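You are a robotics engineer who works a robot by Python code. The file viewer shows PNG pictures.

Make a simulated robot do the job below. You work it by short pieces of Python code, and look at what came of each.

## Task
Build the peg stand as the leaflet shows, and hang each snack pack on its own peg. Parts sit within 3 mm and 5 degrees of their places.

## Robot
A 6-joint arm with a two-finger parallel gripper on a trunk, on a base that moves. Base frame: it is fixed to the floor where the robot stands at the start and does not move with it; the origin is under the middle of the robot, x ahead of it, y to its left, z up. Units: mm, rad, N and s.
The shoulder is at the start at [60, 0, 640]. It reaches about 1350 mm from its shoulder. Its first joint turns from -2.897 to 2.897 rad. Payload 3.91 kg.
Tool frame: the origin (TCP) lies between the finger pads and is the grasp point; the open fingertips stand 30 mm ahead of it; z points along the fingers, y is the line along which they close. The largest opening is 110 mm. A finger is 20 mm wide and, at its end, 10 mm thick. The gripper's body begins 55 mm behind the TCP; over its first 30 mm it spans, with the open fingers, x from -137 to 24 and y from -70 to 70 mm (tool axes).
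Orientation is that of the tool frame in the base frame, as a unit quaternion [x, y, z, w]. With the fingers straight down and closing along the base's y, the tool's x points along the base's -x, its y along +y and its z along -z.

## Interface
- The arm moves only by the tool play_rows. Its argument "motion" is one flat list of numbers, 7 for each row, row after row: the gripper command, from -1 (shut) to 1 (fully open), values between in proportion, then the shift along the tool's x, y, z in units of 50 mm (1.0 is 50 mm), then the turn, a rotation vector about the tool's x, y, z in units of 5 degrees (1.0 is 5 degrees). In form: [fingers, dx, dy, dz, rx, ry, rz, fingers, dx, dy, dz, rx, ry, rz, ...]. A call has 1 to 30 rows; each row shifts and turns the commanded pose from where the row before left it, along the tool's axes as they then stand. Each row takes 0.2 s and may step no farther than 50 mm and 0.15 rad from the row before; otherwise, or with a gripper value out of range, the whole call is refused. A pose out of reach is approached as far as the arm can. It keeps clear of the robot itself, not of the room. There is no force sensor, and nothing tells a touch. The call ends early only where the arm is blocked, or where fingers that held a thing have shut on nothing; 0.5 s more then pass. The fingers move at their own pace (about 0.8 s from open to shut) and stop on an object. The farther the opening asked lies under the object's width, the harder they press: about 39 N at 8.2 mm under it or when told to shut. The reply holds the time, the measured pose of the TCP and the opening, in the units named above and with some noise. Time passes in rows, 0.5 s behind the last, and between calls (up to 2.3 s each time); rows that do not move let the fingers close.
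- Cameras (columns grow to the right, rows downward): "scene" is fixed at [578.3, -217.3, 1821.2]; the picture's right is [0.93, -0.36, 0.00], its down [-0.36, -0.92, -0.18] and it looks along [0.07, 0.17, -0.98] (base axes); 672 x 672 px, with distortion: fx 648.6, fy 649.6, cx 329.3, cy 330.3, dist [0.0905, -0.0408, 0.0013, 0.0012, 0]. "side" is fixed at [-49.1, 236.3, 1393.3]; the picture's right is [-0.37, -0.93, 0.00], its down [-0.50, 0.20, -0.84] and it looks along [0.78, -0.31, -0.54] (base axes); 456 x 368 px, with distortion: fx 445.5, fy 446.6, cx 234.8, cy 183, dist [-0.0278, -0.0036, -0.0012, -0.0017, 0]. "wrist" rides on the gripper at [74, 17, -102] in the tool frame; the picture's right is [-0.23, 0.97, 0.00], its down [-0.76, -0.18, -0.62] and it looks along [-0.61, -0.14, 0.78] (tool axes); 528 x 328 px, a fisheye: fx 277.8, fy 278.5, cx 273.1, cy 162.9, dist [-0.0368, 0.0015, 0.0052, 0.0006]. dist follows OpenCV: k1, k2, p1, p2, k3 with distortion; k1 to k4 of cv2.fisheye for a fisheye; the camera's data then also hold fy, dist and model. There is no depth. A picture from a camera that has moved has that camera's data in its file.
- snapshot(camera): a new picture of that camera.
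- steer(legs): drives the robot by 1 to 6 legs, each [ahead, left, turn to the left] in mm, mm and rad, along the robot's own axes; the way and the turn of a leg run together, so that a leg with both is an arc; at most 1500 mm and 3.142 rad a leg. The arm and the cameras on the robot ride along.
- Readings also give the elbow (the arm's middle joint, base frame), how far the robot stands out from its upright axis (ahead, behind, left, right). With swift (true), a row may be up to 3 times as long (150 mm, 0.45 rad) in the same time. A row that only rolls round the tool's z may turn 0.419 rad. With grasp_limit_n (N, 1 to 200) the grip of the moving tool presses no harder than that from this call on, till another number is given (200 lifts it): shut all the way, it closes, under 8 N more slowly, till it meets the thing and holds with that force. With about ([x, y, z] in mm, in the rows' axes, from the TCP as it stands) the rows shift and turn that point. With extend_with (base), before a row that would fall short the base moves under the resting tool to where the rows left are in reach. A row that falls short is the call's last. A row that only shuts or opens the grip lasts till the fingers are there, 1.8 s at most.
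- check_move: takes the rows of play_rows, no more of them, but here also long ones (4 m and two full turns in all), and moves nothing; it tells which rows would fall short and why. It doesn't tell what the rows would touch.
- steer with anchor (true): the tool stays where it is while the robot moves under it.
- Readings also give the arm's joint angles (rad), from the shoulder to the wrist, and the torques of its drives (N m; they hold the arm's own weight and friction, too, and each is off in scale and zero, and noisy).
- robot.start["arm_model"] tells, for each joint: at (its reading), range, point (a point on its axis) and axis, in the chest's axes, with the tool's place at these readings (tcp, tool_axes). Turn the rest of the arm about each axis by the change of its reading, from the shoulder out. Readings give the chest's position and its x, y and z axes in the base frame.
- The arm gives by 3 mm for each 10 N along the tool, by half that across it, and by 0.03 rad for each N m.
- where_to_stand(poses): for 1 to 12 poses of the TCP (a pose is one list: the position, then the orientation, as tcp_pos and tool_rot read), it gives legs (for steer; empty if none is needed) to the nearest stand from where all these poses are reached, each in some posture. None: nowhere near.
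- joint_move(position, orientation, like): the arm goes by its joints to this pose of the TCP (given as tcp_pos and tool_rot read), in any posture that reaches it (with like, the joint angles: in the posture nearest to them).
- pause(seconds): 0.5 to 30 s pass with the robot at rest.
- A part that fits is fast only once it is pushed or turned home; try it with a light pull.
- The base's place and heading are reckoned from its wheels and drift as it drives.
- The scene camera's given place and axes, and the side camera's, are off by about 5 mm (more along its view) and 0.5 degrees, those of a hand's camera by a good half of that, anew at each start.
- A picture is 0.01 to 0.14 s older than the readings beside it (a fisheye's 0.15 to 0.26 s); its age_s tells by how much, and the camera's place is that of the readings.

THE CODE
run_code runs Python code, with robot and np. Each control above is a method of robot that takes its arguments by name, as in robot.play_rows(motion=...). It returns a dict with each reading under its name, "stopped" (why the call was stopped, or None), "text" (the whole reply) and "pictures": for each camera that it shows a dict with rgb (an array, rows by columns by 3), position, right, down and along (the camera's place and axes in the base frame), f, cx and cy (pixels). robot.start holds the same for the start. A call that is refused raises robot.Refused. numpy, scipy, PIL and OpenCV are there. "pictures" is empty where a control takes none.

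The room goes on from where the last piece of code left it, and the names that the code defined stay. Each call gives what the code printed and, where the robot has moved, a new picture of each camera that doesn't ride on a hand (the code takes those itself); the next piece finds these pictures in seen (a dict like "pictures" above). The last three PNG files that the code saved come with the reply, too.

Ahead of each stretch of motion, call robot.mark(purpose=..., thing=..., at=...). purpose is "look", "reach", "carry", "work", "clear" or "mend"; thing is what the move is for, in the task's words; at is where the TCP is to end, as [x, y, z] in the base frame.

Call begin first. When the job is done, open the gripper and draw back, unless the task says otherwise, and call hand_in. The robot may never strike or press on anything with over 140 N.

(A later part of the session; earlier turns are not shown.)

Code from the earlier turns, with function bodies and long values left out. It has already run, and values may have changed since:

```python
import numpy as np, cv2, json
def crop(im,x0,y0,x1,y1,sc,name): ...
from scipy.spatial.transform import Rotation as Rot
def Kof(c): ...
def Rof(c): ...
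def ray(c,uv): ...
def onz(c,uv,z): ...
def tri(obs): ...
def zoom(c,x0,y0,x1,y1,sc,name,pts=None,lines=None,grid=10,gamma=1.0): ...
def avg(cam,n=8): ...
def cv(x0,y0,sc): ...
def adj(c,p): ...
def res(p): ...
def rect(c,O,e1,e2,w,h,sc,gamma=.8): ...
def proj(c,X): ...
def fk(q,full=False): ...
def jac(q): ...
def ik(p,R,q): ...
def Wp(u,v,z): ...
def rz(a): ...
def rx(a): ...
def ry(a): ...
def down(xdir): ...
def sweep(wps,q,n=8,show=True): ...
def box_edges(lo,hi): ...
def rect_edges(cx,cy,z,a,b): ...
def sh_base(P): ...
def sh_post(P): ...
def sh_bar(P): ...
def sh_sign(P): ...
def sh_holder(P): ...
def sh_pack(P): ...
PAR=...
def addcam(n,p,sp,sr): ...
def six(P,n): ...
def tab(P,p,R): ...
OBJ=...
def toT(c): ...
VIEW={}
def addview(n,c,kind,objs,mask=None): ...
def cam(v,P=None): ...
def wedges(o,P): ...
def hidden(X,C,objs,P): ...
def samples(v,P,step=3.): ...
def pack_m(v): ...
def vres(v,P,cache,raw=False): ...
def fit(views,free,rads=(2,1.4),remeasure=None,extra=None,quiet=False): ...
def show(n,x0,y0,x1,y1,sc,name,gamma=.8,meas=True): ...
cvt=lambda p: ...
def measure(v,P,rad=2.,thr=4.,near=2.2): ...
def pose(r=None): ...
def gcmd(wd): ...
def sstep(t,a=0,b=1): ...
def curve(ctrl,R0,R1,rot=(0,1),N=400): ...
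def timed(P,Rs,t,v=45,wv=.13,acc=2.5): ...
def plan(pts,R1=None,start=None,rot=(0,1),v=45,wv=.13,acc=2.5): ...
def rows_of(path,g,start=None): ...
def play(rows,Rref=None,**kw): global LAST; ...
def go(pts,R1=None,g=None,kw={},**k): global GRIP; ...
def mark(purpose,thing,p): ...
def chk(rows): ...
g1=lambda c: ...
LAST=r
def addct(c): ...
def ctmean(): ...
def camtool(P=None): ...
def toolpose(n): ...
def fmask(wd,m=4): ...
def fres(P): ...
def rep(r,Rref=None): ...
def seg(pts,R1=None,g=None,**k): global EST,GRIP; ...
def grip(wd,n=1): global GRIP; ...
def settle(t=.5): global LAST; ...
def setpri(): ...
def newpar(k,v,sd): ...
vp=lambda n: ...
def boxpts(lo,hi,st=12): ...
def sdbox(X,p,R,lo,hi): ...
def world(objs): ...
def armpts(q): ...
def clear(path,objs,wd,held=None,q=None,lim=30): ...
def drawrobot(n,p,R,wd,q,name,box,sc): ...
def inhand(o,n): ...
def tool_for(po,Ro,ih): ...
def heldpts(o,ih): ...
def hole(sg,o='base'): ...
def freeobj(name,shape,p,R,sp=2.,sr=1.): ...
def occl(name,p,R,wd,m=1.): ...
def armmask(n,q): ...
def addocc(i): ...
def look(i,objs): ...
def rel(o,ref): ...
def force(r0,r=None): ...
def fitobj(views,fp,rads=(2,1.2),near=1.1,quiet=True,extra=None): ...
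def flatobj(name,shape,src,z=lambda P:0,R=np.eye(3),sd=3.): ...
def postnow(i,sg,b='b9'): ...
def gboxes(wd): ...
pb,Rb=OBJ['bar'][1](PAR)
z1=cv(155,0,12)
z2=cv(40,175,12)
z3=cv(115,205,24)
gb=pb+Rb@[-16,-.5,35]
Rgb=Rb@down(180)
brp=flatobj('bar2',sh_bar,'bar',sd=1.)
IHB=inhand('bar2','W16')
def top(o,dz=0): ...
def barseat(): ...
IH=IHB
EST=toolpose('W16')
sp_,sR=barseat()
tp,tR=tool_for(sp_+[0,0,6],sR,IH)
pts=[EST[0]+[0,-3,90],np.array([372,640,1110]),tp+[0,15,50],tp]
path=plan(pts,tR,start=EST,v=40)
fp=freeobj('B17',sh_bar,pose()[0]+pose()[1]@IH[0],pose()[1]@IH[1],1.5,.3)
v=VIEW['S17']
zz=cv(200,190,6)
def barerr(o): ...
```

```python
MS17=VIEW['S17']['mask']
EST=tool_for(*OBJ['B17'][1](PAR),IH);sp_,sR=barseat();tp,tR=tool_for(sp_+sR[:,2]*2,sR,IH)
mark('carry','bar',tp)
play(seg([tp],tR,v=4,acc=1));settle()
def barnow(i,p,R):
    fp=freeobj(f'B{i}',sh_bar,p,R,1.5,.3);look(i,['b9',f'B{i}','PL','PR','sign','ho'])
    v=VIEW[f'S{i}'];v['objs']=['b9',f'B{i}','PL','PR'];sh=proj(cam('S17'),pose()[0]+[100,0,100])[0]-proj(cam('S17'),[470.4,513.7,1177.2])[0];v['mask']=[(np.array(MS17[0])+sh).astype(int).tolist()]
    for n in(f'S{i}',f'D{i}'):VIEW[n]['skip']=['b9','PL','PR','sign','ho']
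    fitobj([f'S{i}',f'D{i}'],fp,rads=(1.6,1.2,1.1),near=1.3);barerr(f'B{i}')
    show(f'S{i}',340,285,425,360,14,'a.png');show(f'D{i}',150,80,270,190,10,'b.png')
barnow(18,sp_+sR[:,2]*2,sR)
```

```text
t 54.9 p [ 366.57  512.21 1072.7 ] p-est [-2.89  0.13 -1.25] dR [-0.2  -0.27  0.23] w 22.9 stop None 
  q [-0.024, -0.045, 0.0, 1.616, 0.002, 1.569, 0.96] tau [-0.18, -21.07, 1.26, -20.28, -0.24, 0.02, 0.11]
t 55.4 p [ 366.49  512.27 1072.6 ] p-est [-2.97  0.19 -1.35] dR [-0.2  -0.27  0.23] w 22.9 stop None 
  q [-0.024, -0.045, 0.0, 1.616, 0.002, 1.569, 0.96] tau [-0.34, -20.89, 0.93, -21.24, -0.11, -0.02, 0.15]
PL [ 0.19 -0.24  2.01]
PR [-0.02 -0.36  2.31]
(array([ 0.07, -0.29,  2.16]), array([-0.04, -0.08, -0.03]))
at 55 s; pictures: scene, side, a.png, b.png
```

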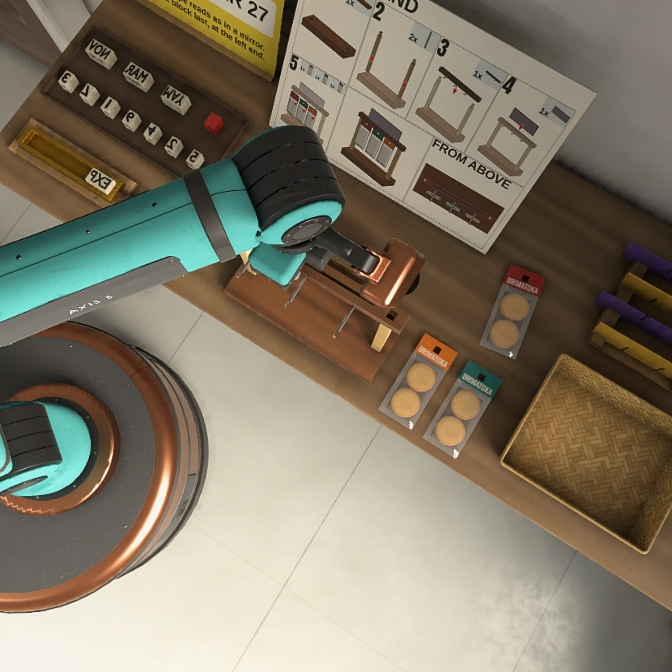

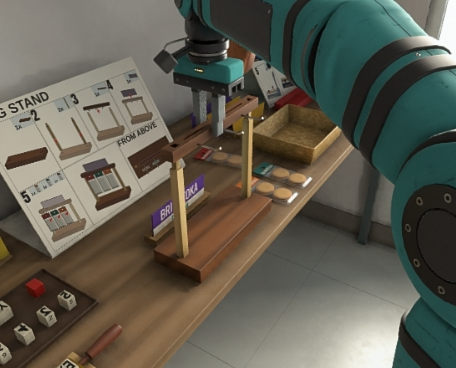

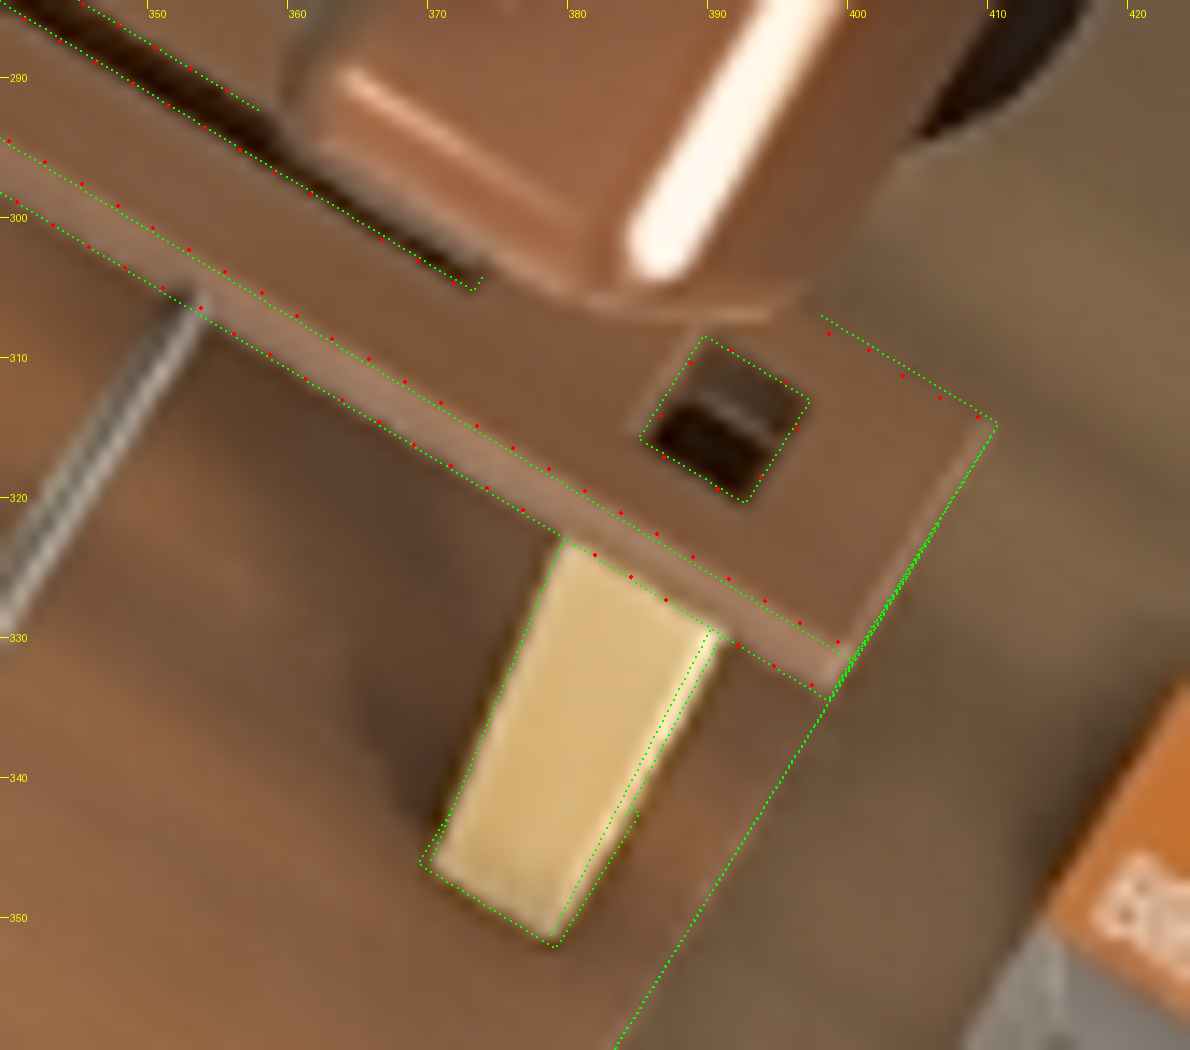

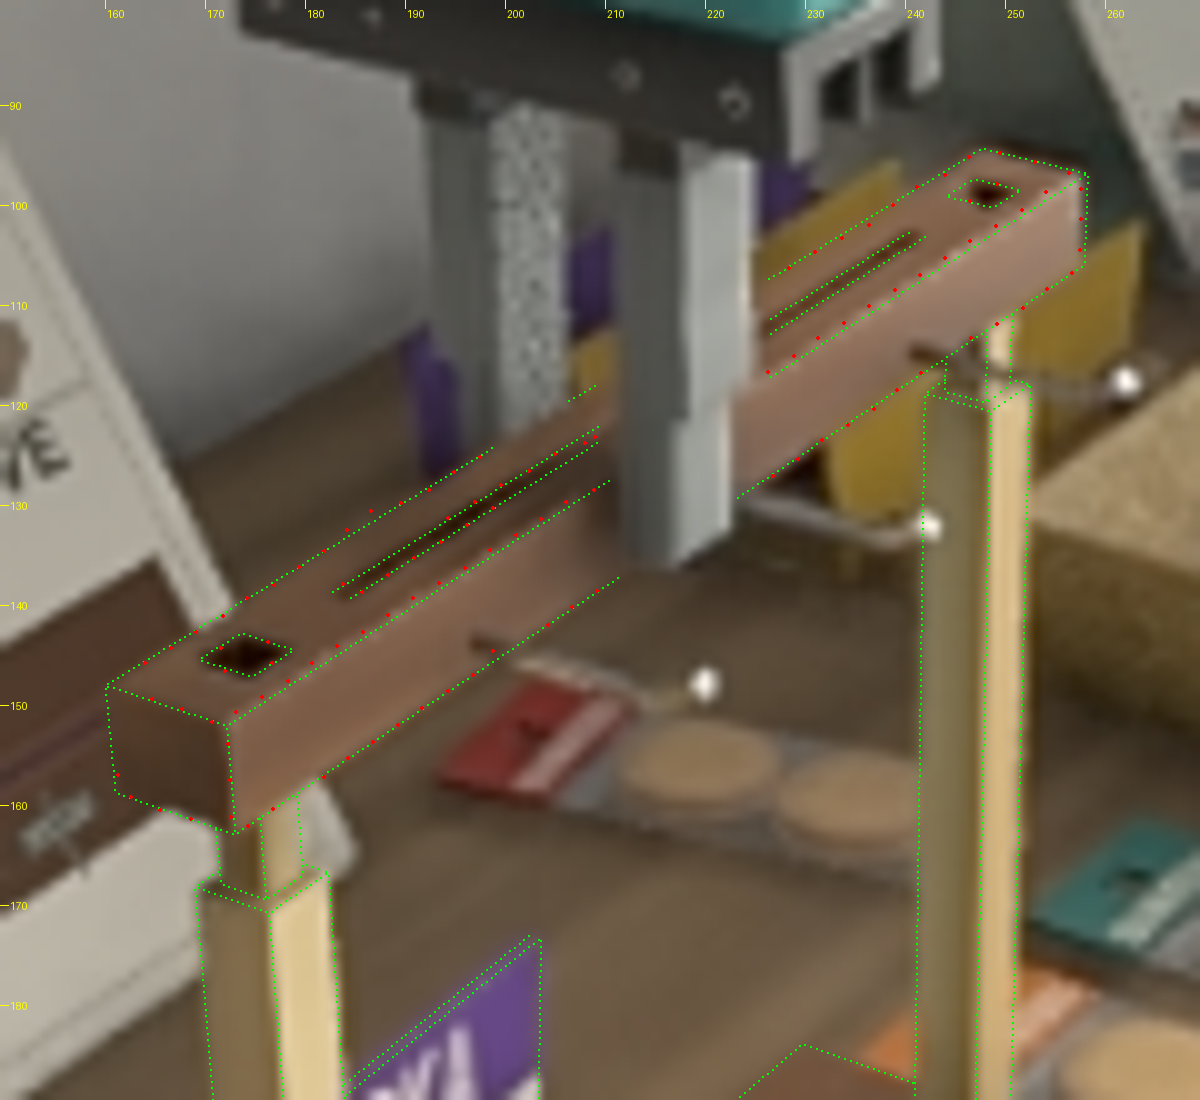

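```python
EST=tool_for(*OBJ['B18'][1](PAR),IH);R0=LAST
tp,tR=tool_for(sp_-sR[:,2]*5,sR,IH);tf,_=tool_for(sp_-sR[:,2]*20,sR,IH)
mark('carry','bar',tf)
play(seg([tp+sR[:,2]*5,tp],tR,v=3,acc=1));F=force(R0);print(F)
barnow(19,sp_-sR[:,2]*5,sR)
print(np.abs(VIEW['W19']['c']['rgb']-VIEW['W18']['c']['rgb'])[30:70,130:200].mean())
```

```text
t 56.4 p [ 366.81  512.03 1065.8 ] p-est [-2.61 -0.08 -1.15] dR [-0.2  -0.27  0.23] w 22.9 stop None 
  q [-0.024, -0.045, 0.0, 1.63, 0.002, 1.557, 0.96] tau [0.83, -21.52, 0.43, -21.69, 0.01, 0.02, 0.04]
[-0.32  0.5  -0.91]
PL [ 0.04  0.24 -4.39]
PR [-0.16  0.22 -4.24]
(array([-0.03,  0.21, -4.31]), array([-0.05, -0.04, -0.01]))
2.907857142857143
at 56 s; pictures: scene, side, a.png, b.png
```

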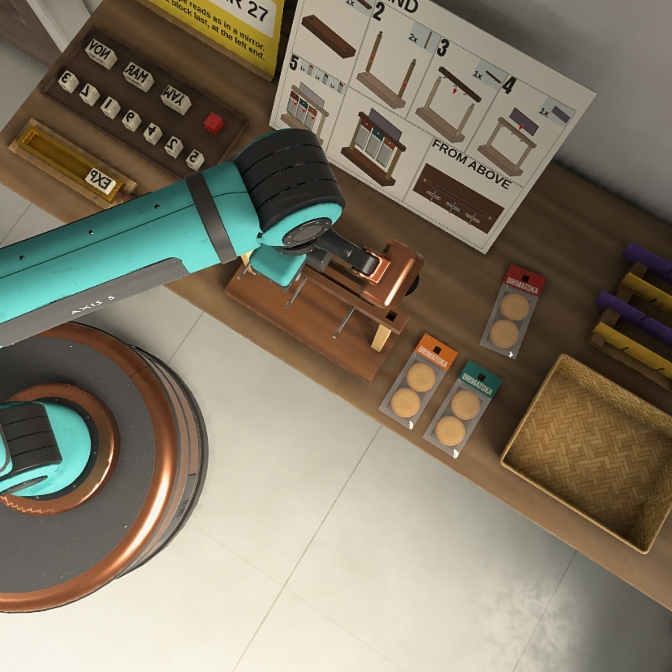

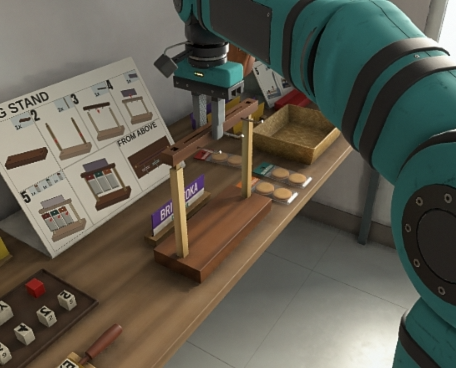

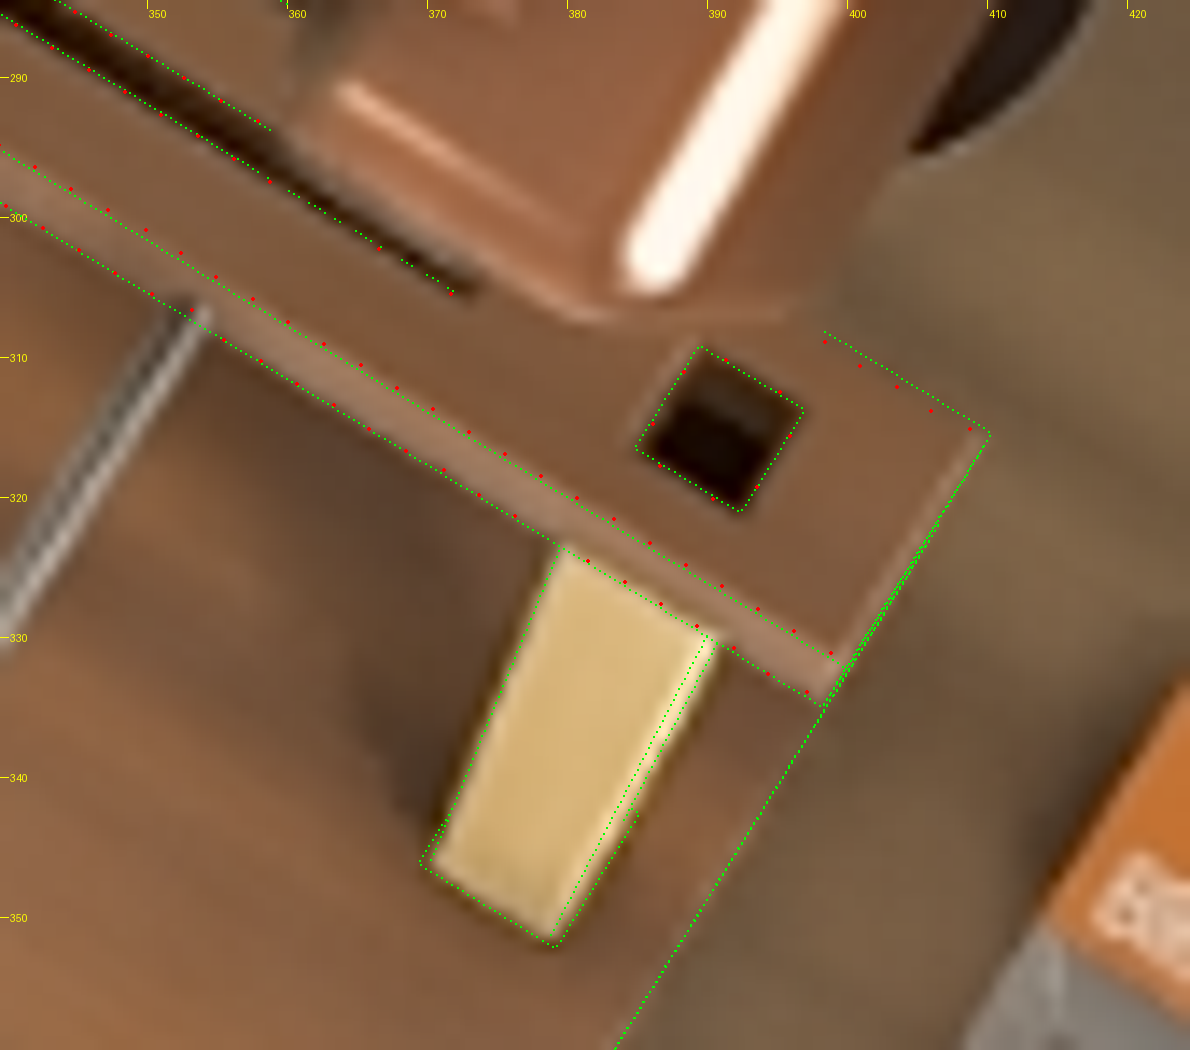

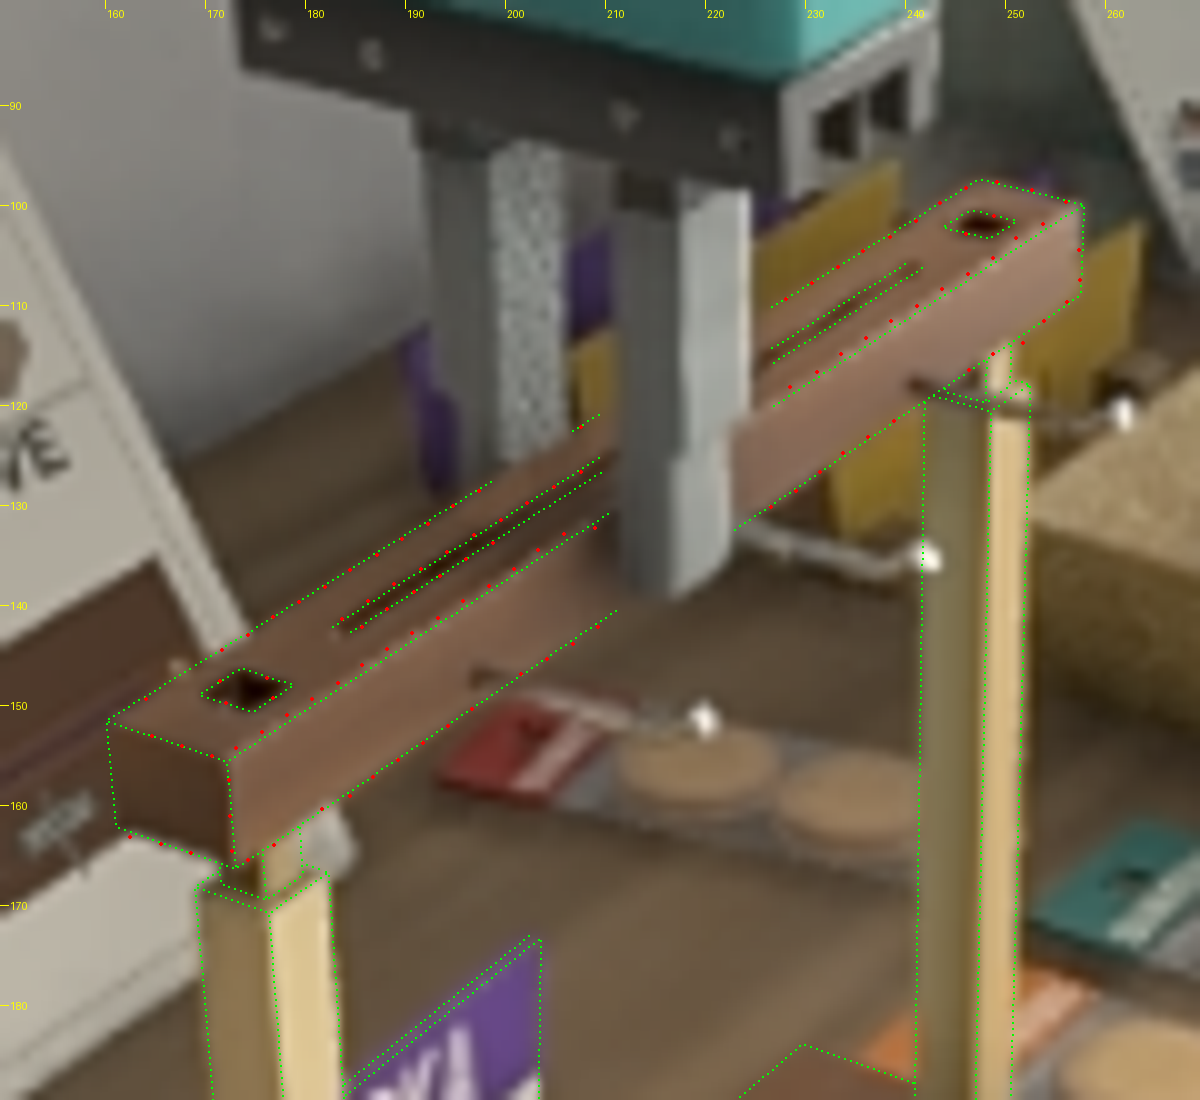

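```python
R0=LAST;tp,tR=tool_for(sp_-sR[:,2]*26.5,sR,IH)
mark('work','bar',tf)
play(seg([tp],tR,v=5,acc=1.5));print(force(R0))
barnow(20,sp_-sR[:,2]*20,sR)
```

```text
t 57.7 p [ 367.25  511.45 1050.9 ] p-est [-2.02 -0.73  5.45] dR [-0.15 -0.37  0.23] w 22.9 stop None 
  q [-0.026, -0.047, 0.0, 1.66, 0.002, 1.525, 0.962] tau [0.14, -11.65, 1.02, -13.59, -0.14, 0.09, 0.16]
[-0.34 -0.68 15.54]
PL [ -1.65  -1.33 -19.06]
PR [ -1.85  -0.24 -19.16]
(array([ -1.61,  -0.87, -19.12]), array([-0.22,  0.03,  0.27]))
at 58 s; pictures: scene, side, a.png, b.png
```

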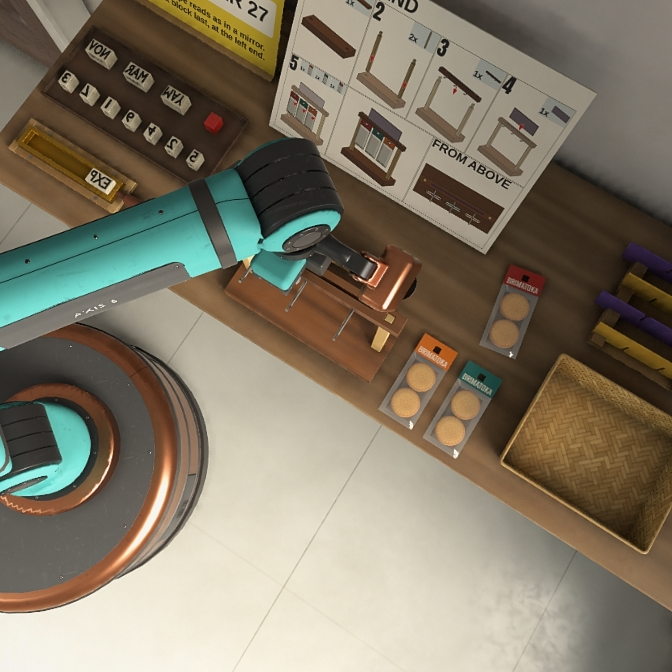

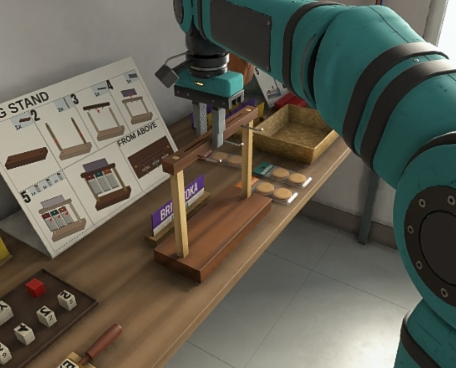

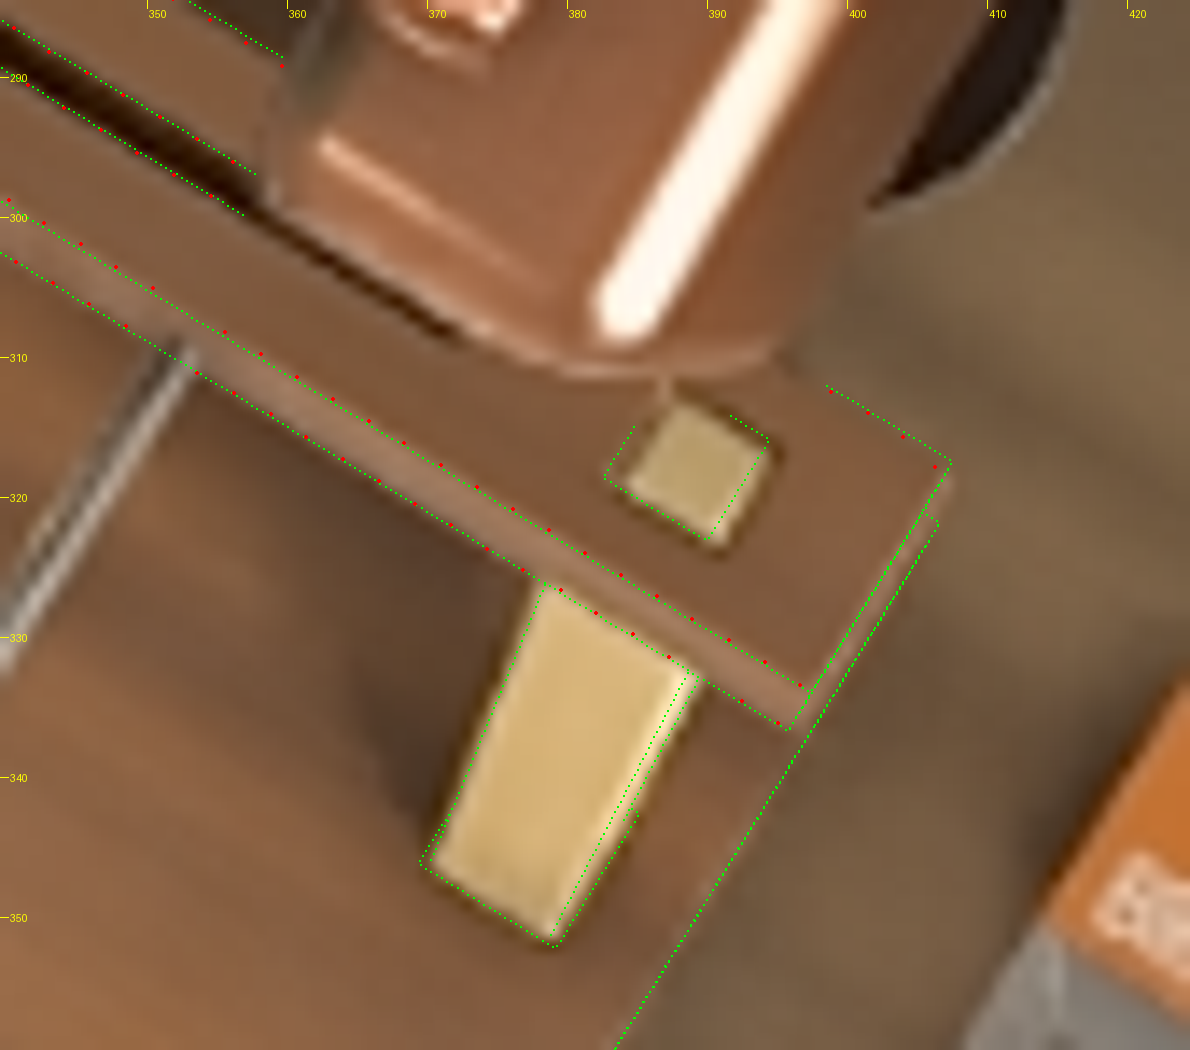

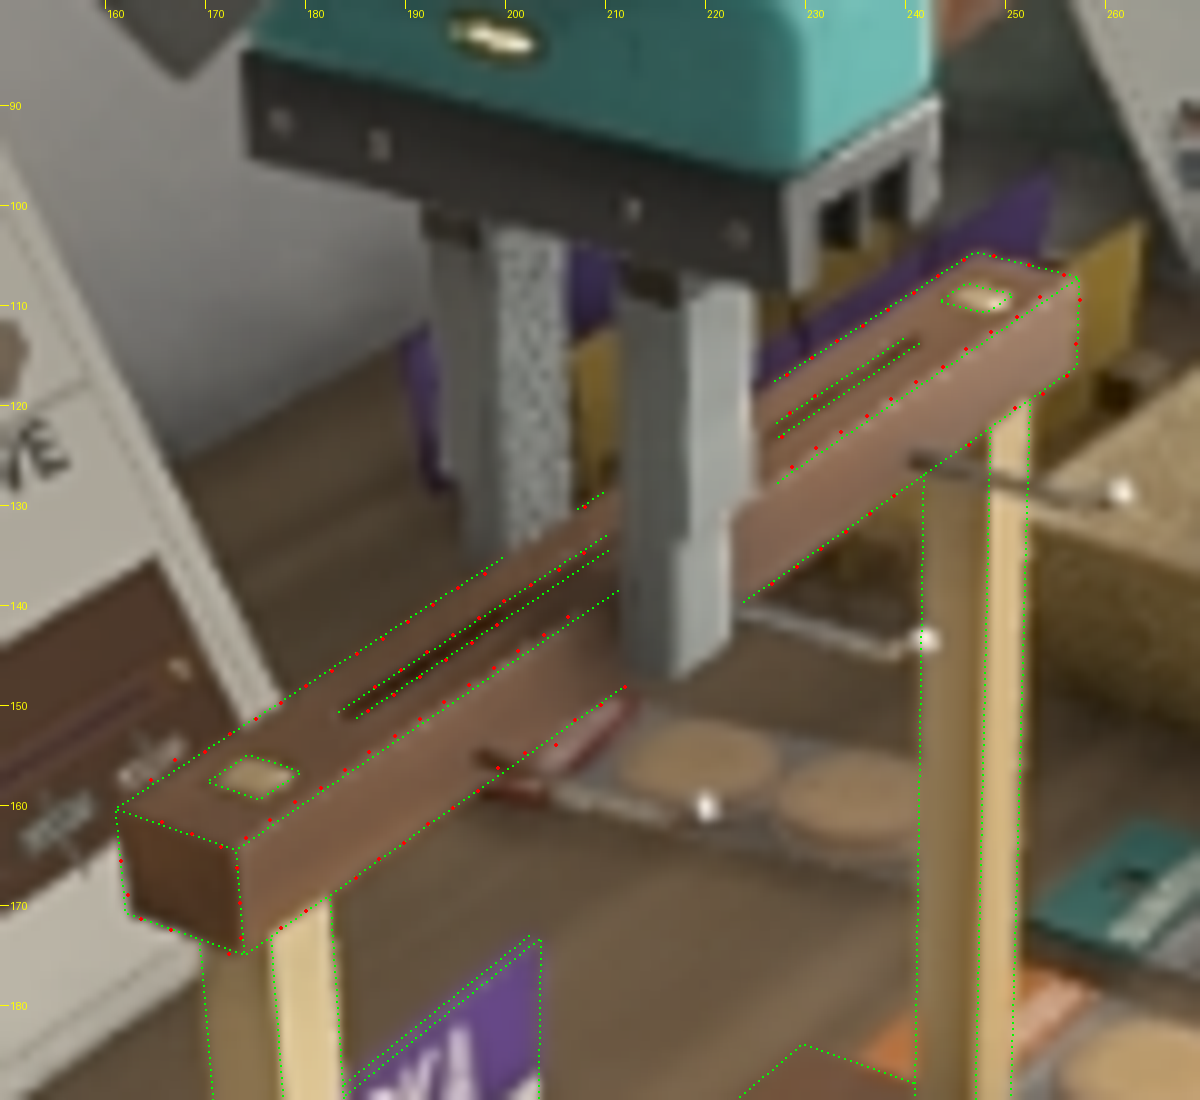

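```python
freeobj('BAR',sh_bar,sp_-sR[:,2]*20,sR)
ps,Rs=OBJ['sign'][1](PAR);print(ps)
STAND=['b9','PL','PR','BAR']
for dpt,tilt in((25,0),(20,0),(20,-2),(16,0)):
    Rg=rz(PAR['sign_a'])@rx(tilt)@down(180);g=np.r_[ps[0],610.7-tilt*1.,ps[2]]+[0,0,30-dpt]
    print(dpt,tilt);clear(plan([g],Rg,start=(g+[0,0,220],Rg),v=20),STAND+['ho'],20,lim=45)
```

```text
[386.68 607.43 869.38]
25 0
rows 14 margin 0.39 step 0.04 [-0.09  0.15  0.    1.77 -0.    1.23  0.99] [((19.2, 1.0), ('fore', 'BAR0')), ((24.0, 0.81), ('body', 'BAR0')), ((26.7, 1.0), ('f-', 'b90')), ((27.8, 1.0), ('f+', 'ho0')), ((27.9, 1.0), ('f-', 'ho0')), ((34.4, 1.0), ('wrist', 'BAR0')), ((34.7, 1.0), ('fore', 'peg-1')), ((42.1, 1.0), ('fore', 'PL1')), ((42.4, 1.0), ('F-', 'b90')), ((42.5, 1.0), ('fore', 'peg0')), ((43.4, 1.0), ('f+', 'table')), ((43.4, 1.0), ('f-', 'table'))]
20 0
rows 14 margin 0.38 step 0.04 [-0.09  0.14  0.    1.76 -0.    1.23  0.99] [((23.1, 1.0), ('fore', 'BAR0')), ((24.0, 0.83), ('body', 'BAR0')), ((29.3, 1.0), ('f-', 'b90')), ((32.8, 1.0), ('f+', 'ho0')), ((32.9, 1.0), ('f-', 'ho0')), ((37.0, 1.0), ('wrist', 'BAR0')), ((38.5, 1.0), ('fore', 'peg-1'))]
20 -2
rows 14 margin 0.35 step 0.04 [-0.09  0.16  0.    1.75 -0.02  1.27  1.  ] [((26.0, 1.0), ('fore', 'BAR0')), ((27.9, 0.61), ('body', 'BAR0')), ((30.5, 1.0), ('f-', 'b90')), ((32.3, 1.0), ('f+', 'ho0')), ((33.2, 1.0), ('f-', 'ho0')), ((40.6, 1.0), ('fore', 'peg-1'))]
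16 0
rows 14 margin 0.38 step 0.04 [-0.09  0.14  0.    1.76 -0.    1.24  0.99] [((24.0, 0.86), ('body', 'BAR0')), ((26.3, 1.0), ('fore', 'BAR0')), ((31.8, 1.0), ('f-', 'b90')), ((36.8, 1.0), ('f+', 'ho0')), ((36.9, 1.0), ('f-', 'ho0')), ((39.1, 1.0), ('wrist', 'BAR0')), ((41.5, 1.0), ('fore', 'peg-1'))]
at 58 s; pictures: none, as the robot has not moved
```

```python
pho,Rho=OBJ['ho'][1](PAR);Rgs=Rho@down(180);gs=pho+Rho@[(Rho.T@(ps-pho))[0],0,PAR['sz']+8]
up=EST[0]+[0,0,36]
mark('clear','bar',up)
play(seg([EST[0]+sR[:,2]*5.5],v=4,acc=1)+grip(40)+seg([up],v=20,acc=1.5))
hov=gs+[0,0,40];pts=[EST[0]+[3,15,32],np.r_[gs[:2],1115]+[0,8,0],np.r_[gs[:2],1010],hov]
clear(plan(pts,Rgs,start=EST,v=35),STAND+['ho','sign'],40,lim=45)
```

```text
t 59.6 p [ 366.61  511.93 1080.5 ] p-est [-2.66 -0.25 -0.95] dR [0.01 0.09 0.13] w 40.3 stop None 
  q [-0.023, -0.044, 0.0, 1.602, 0.007, 1.581, 0.958] tau [0.28, -19.77, 1.59, -20.72, -0.07, 0.09, 0.04]
rows 10 margin 0.37 step 0.06 [-0.08  0.13  0.    1.71  0.01  1.3   0.99] [((22.6, 0.04), ('f-', 'BAR0')), ((23.5, 1.0), ('body', 'BAR0')), ((23.8, 1.0), ('f-', 'sign0')), ((26.2, 0.04), ('f+', 'BAR0')), ((28.2, 0.04), ('f-', 'peg0')), ((28.3, 1.0), ('f+', 'sign0'))]
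at 60 s; pictures: scene, side
```

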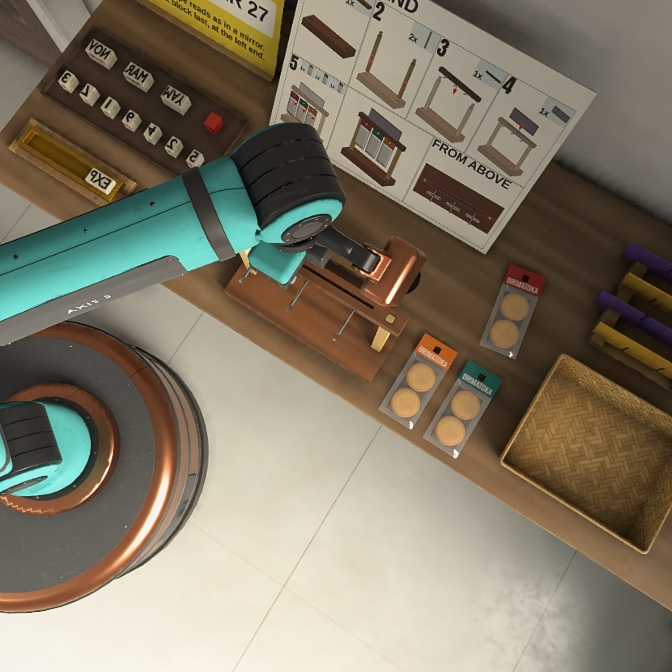

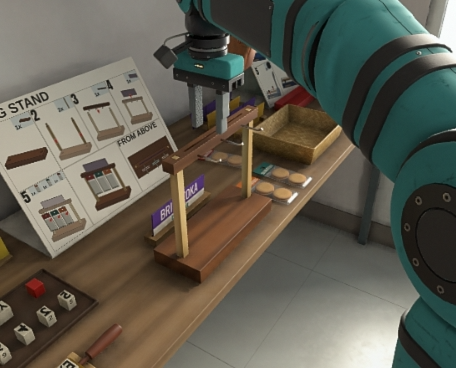

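```python
look(21,STAND+['sign','ho','r']);P21=pose()
EST=(EST[0]+[-1.5,0,0],EST[1])
mark('reach','sign',gs)
play(seg(pts,Rgs,g=24,v=35));settle()
look(22,STAND+['sign','ho','o','g','r'])
VIEW['W22']['skip']=['PL','PR','BAR']
fit(['W22'],vp('W22'),rads=(5,3,1.5));tp,tR=toolpose('W22');print(tp-EST[0],np.degrees(Rot.from_matrix(tR@EST[1].T).as_rotvec()))
show('W22',0,0,528,328,2.6,'a.png');show('W21',0,0,528,328,2.6,'b.png')
```

```text
t 62.1 p [385.98 609.68 915.7 ] p-est [-0.7  -0.81 -1.69] dR [-0.15  0.02  0.28] w 24.2 stop None 
  q [-0.087, 0.124, 0.0, 1.714, 0.005, 1.304, 0.988] tau [0.38, -29.95, 0.97, -20.42, -0.31, -0.2, 0.16]
t 62.6 p [386.12 609.7  915.9 ] p-est [-0.56 -0.79 -1.49] dR [-0.1  -0.08  0.28] w 24.2 stop None 
  q [-0.087, 0.122, 0.0, 1.714, 0.005, 1.304, 0.988] tau [0.32, -30.05, 1.02, -21.01, -0.24, -0.01, 0.13]
{'W22': (334, 0.19)}

[-0.9  -0.13 -2.75] [-0.67  0.07  0.53]
at 63 s; pictures: scene, side, a.png, b.png
```

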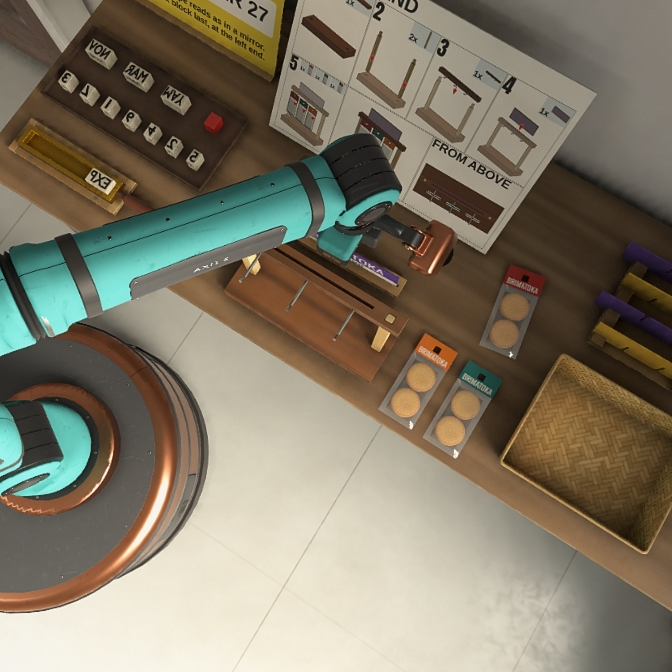

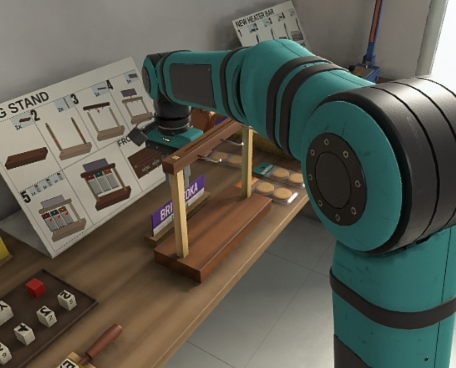

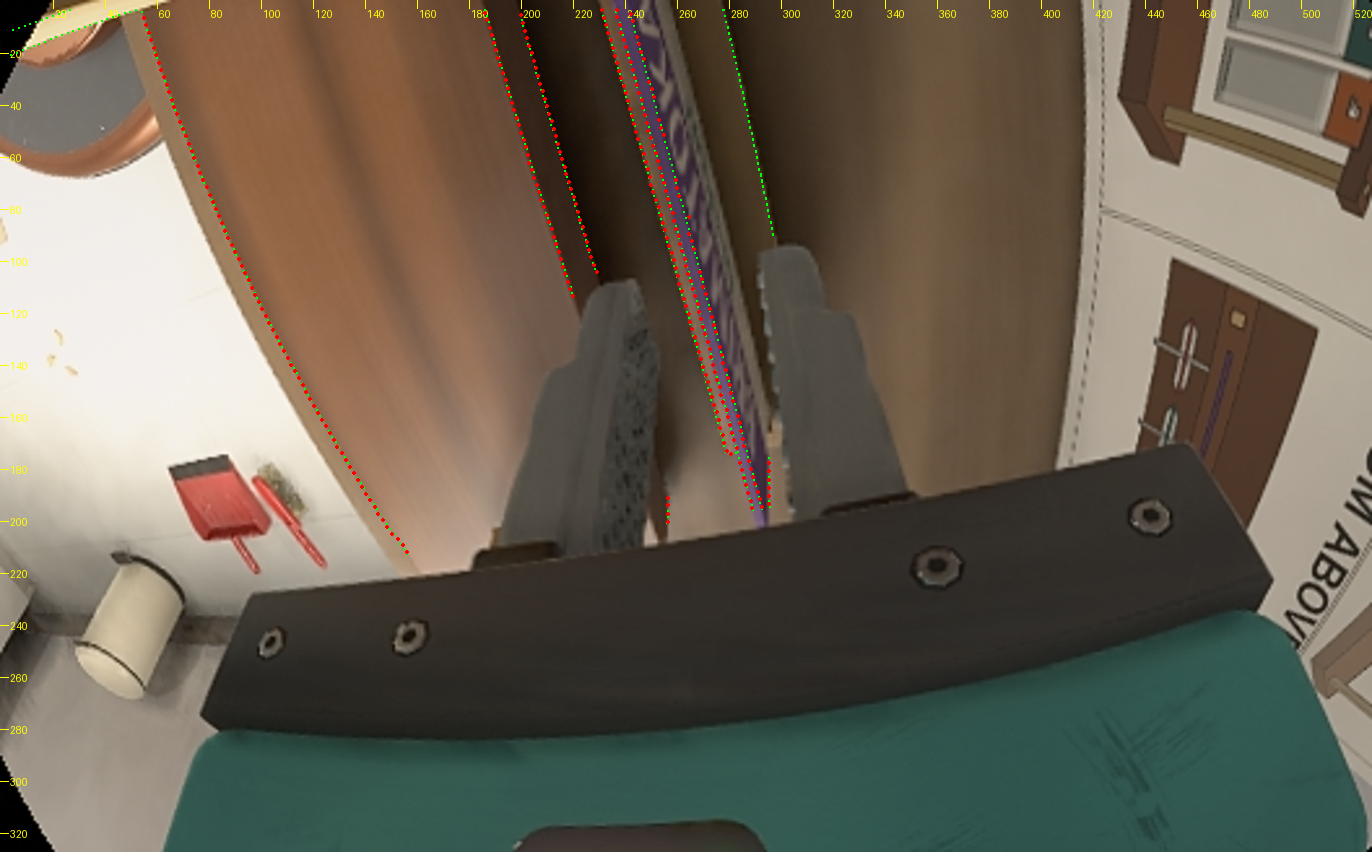

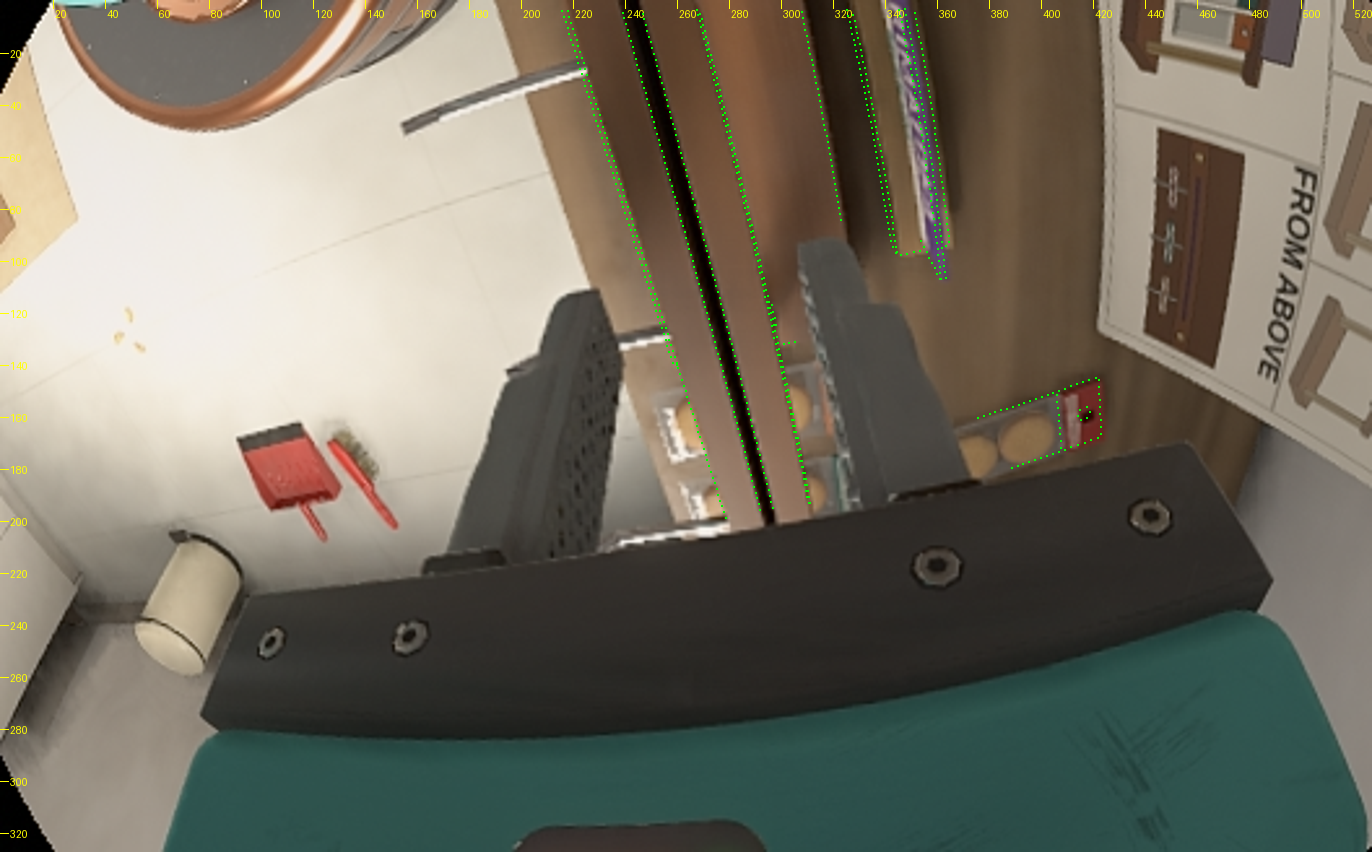

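```python
EST=((tp+pose()[0])/2,pose()[1])
mark('reach','sign',gs)
play(seg([gs+[0,-.3,0]],Rgs,v=16)+grip(24)+grip(0));settle()
newpar('sH',60,5);newpar('sL',180,1);newpar('sT',2.8,.3)
sgp=freeobj('sg23',sh_sign,gs-[0,0,8],Rho,1.5,.5)
look(23,STAND+['sg23','ho','o','g','r'])
show('W23',0,0,528,328,2.6,'a.png');show('D23',130,150,240,270,9,'b.png');show('S23',280,210,430,340,8,'c.png')
```

```text
t 64.5 p [387.48 611.18 878.  ] p-est [0.8  0.99 0.61] dR [ 0.1   0.28 -0.23] w 1.8 stop None 
  q [-0.084, 0.138, 0.0, 1.765, 0.014, 1.237, 0.99] tau [0.66, -30.12, 0.58, -20.63, -0.18, 0.1, 0.13]
t 65.0 p [387.56 611.12 878.  ] p-est [0.88 0.93 0.61] dR [ 0.1   0.28 -0.23] w 1.8 stop None 
  q [-0.084, 0.138, 0.0, 1.765, 0.014, 1.237, 0.99] tau [-0.04, -30.73, 1.44, -19.97, -0.07, 0.11, 0.13]
at 65 s; pictures: scene, side, a.png, b.png, c.png
```

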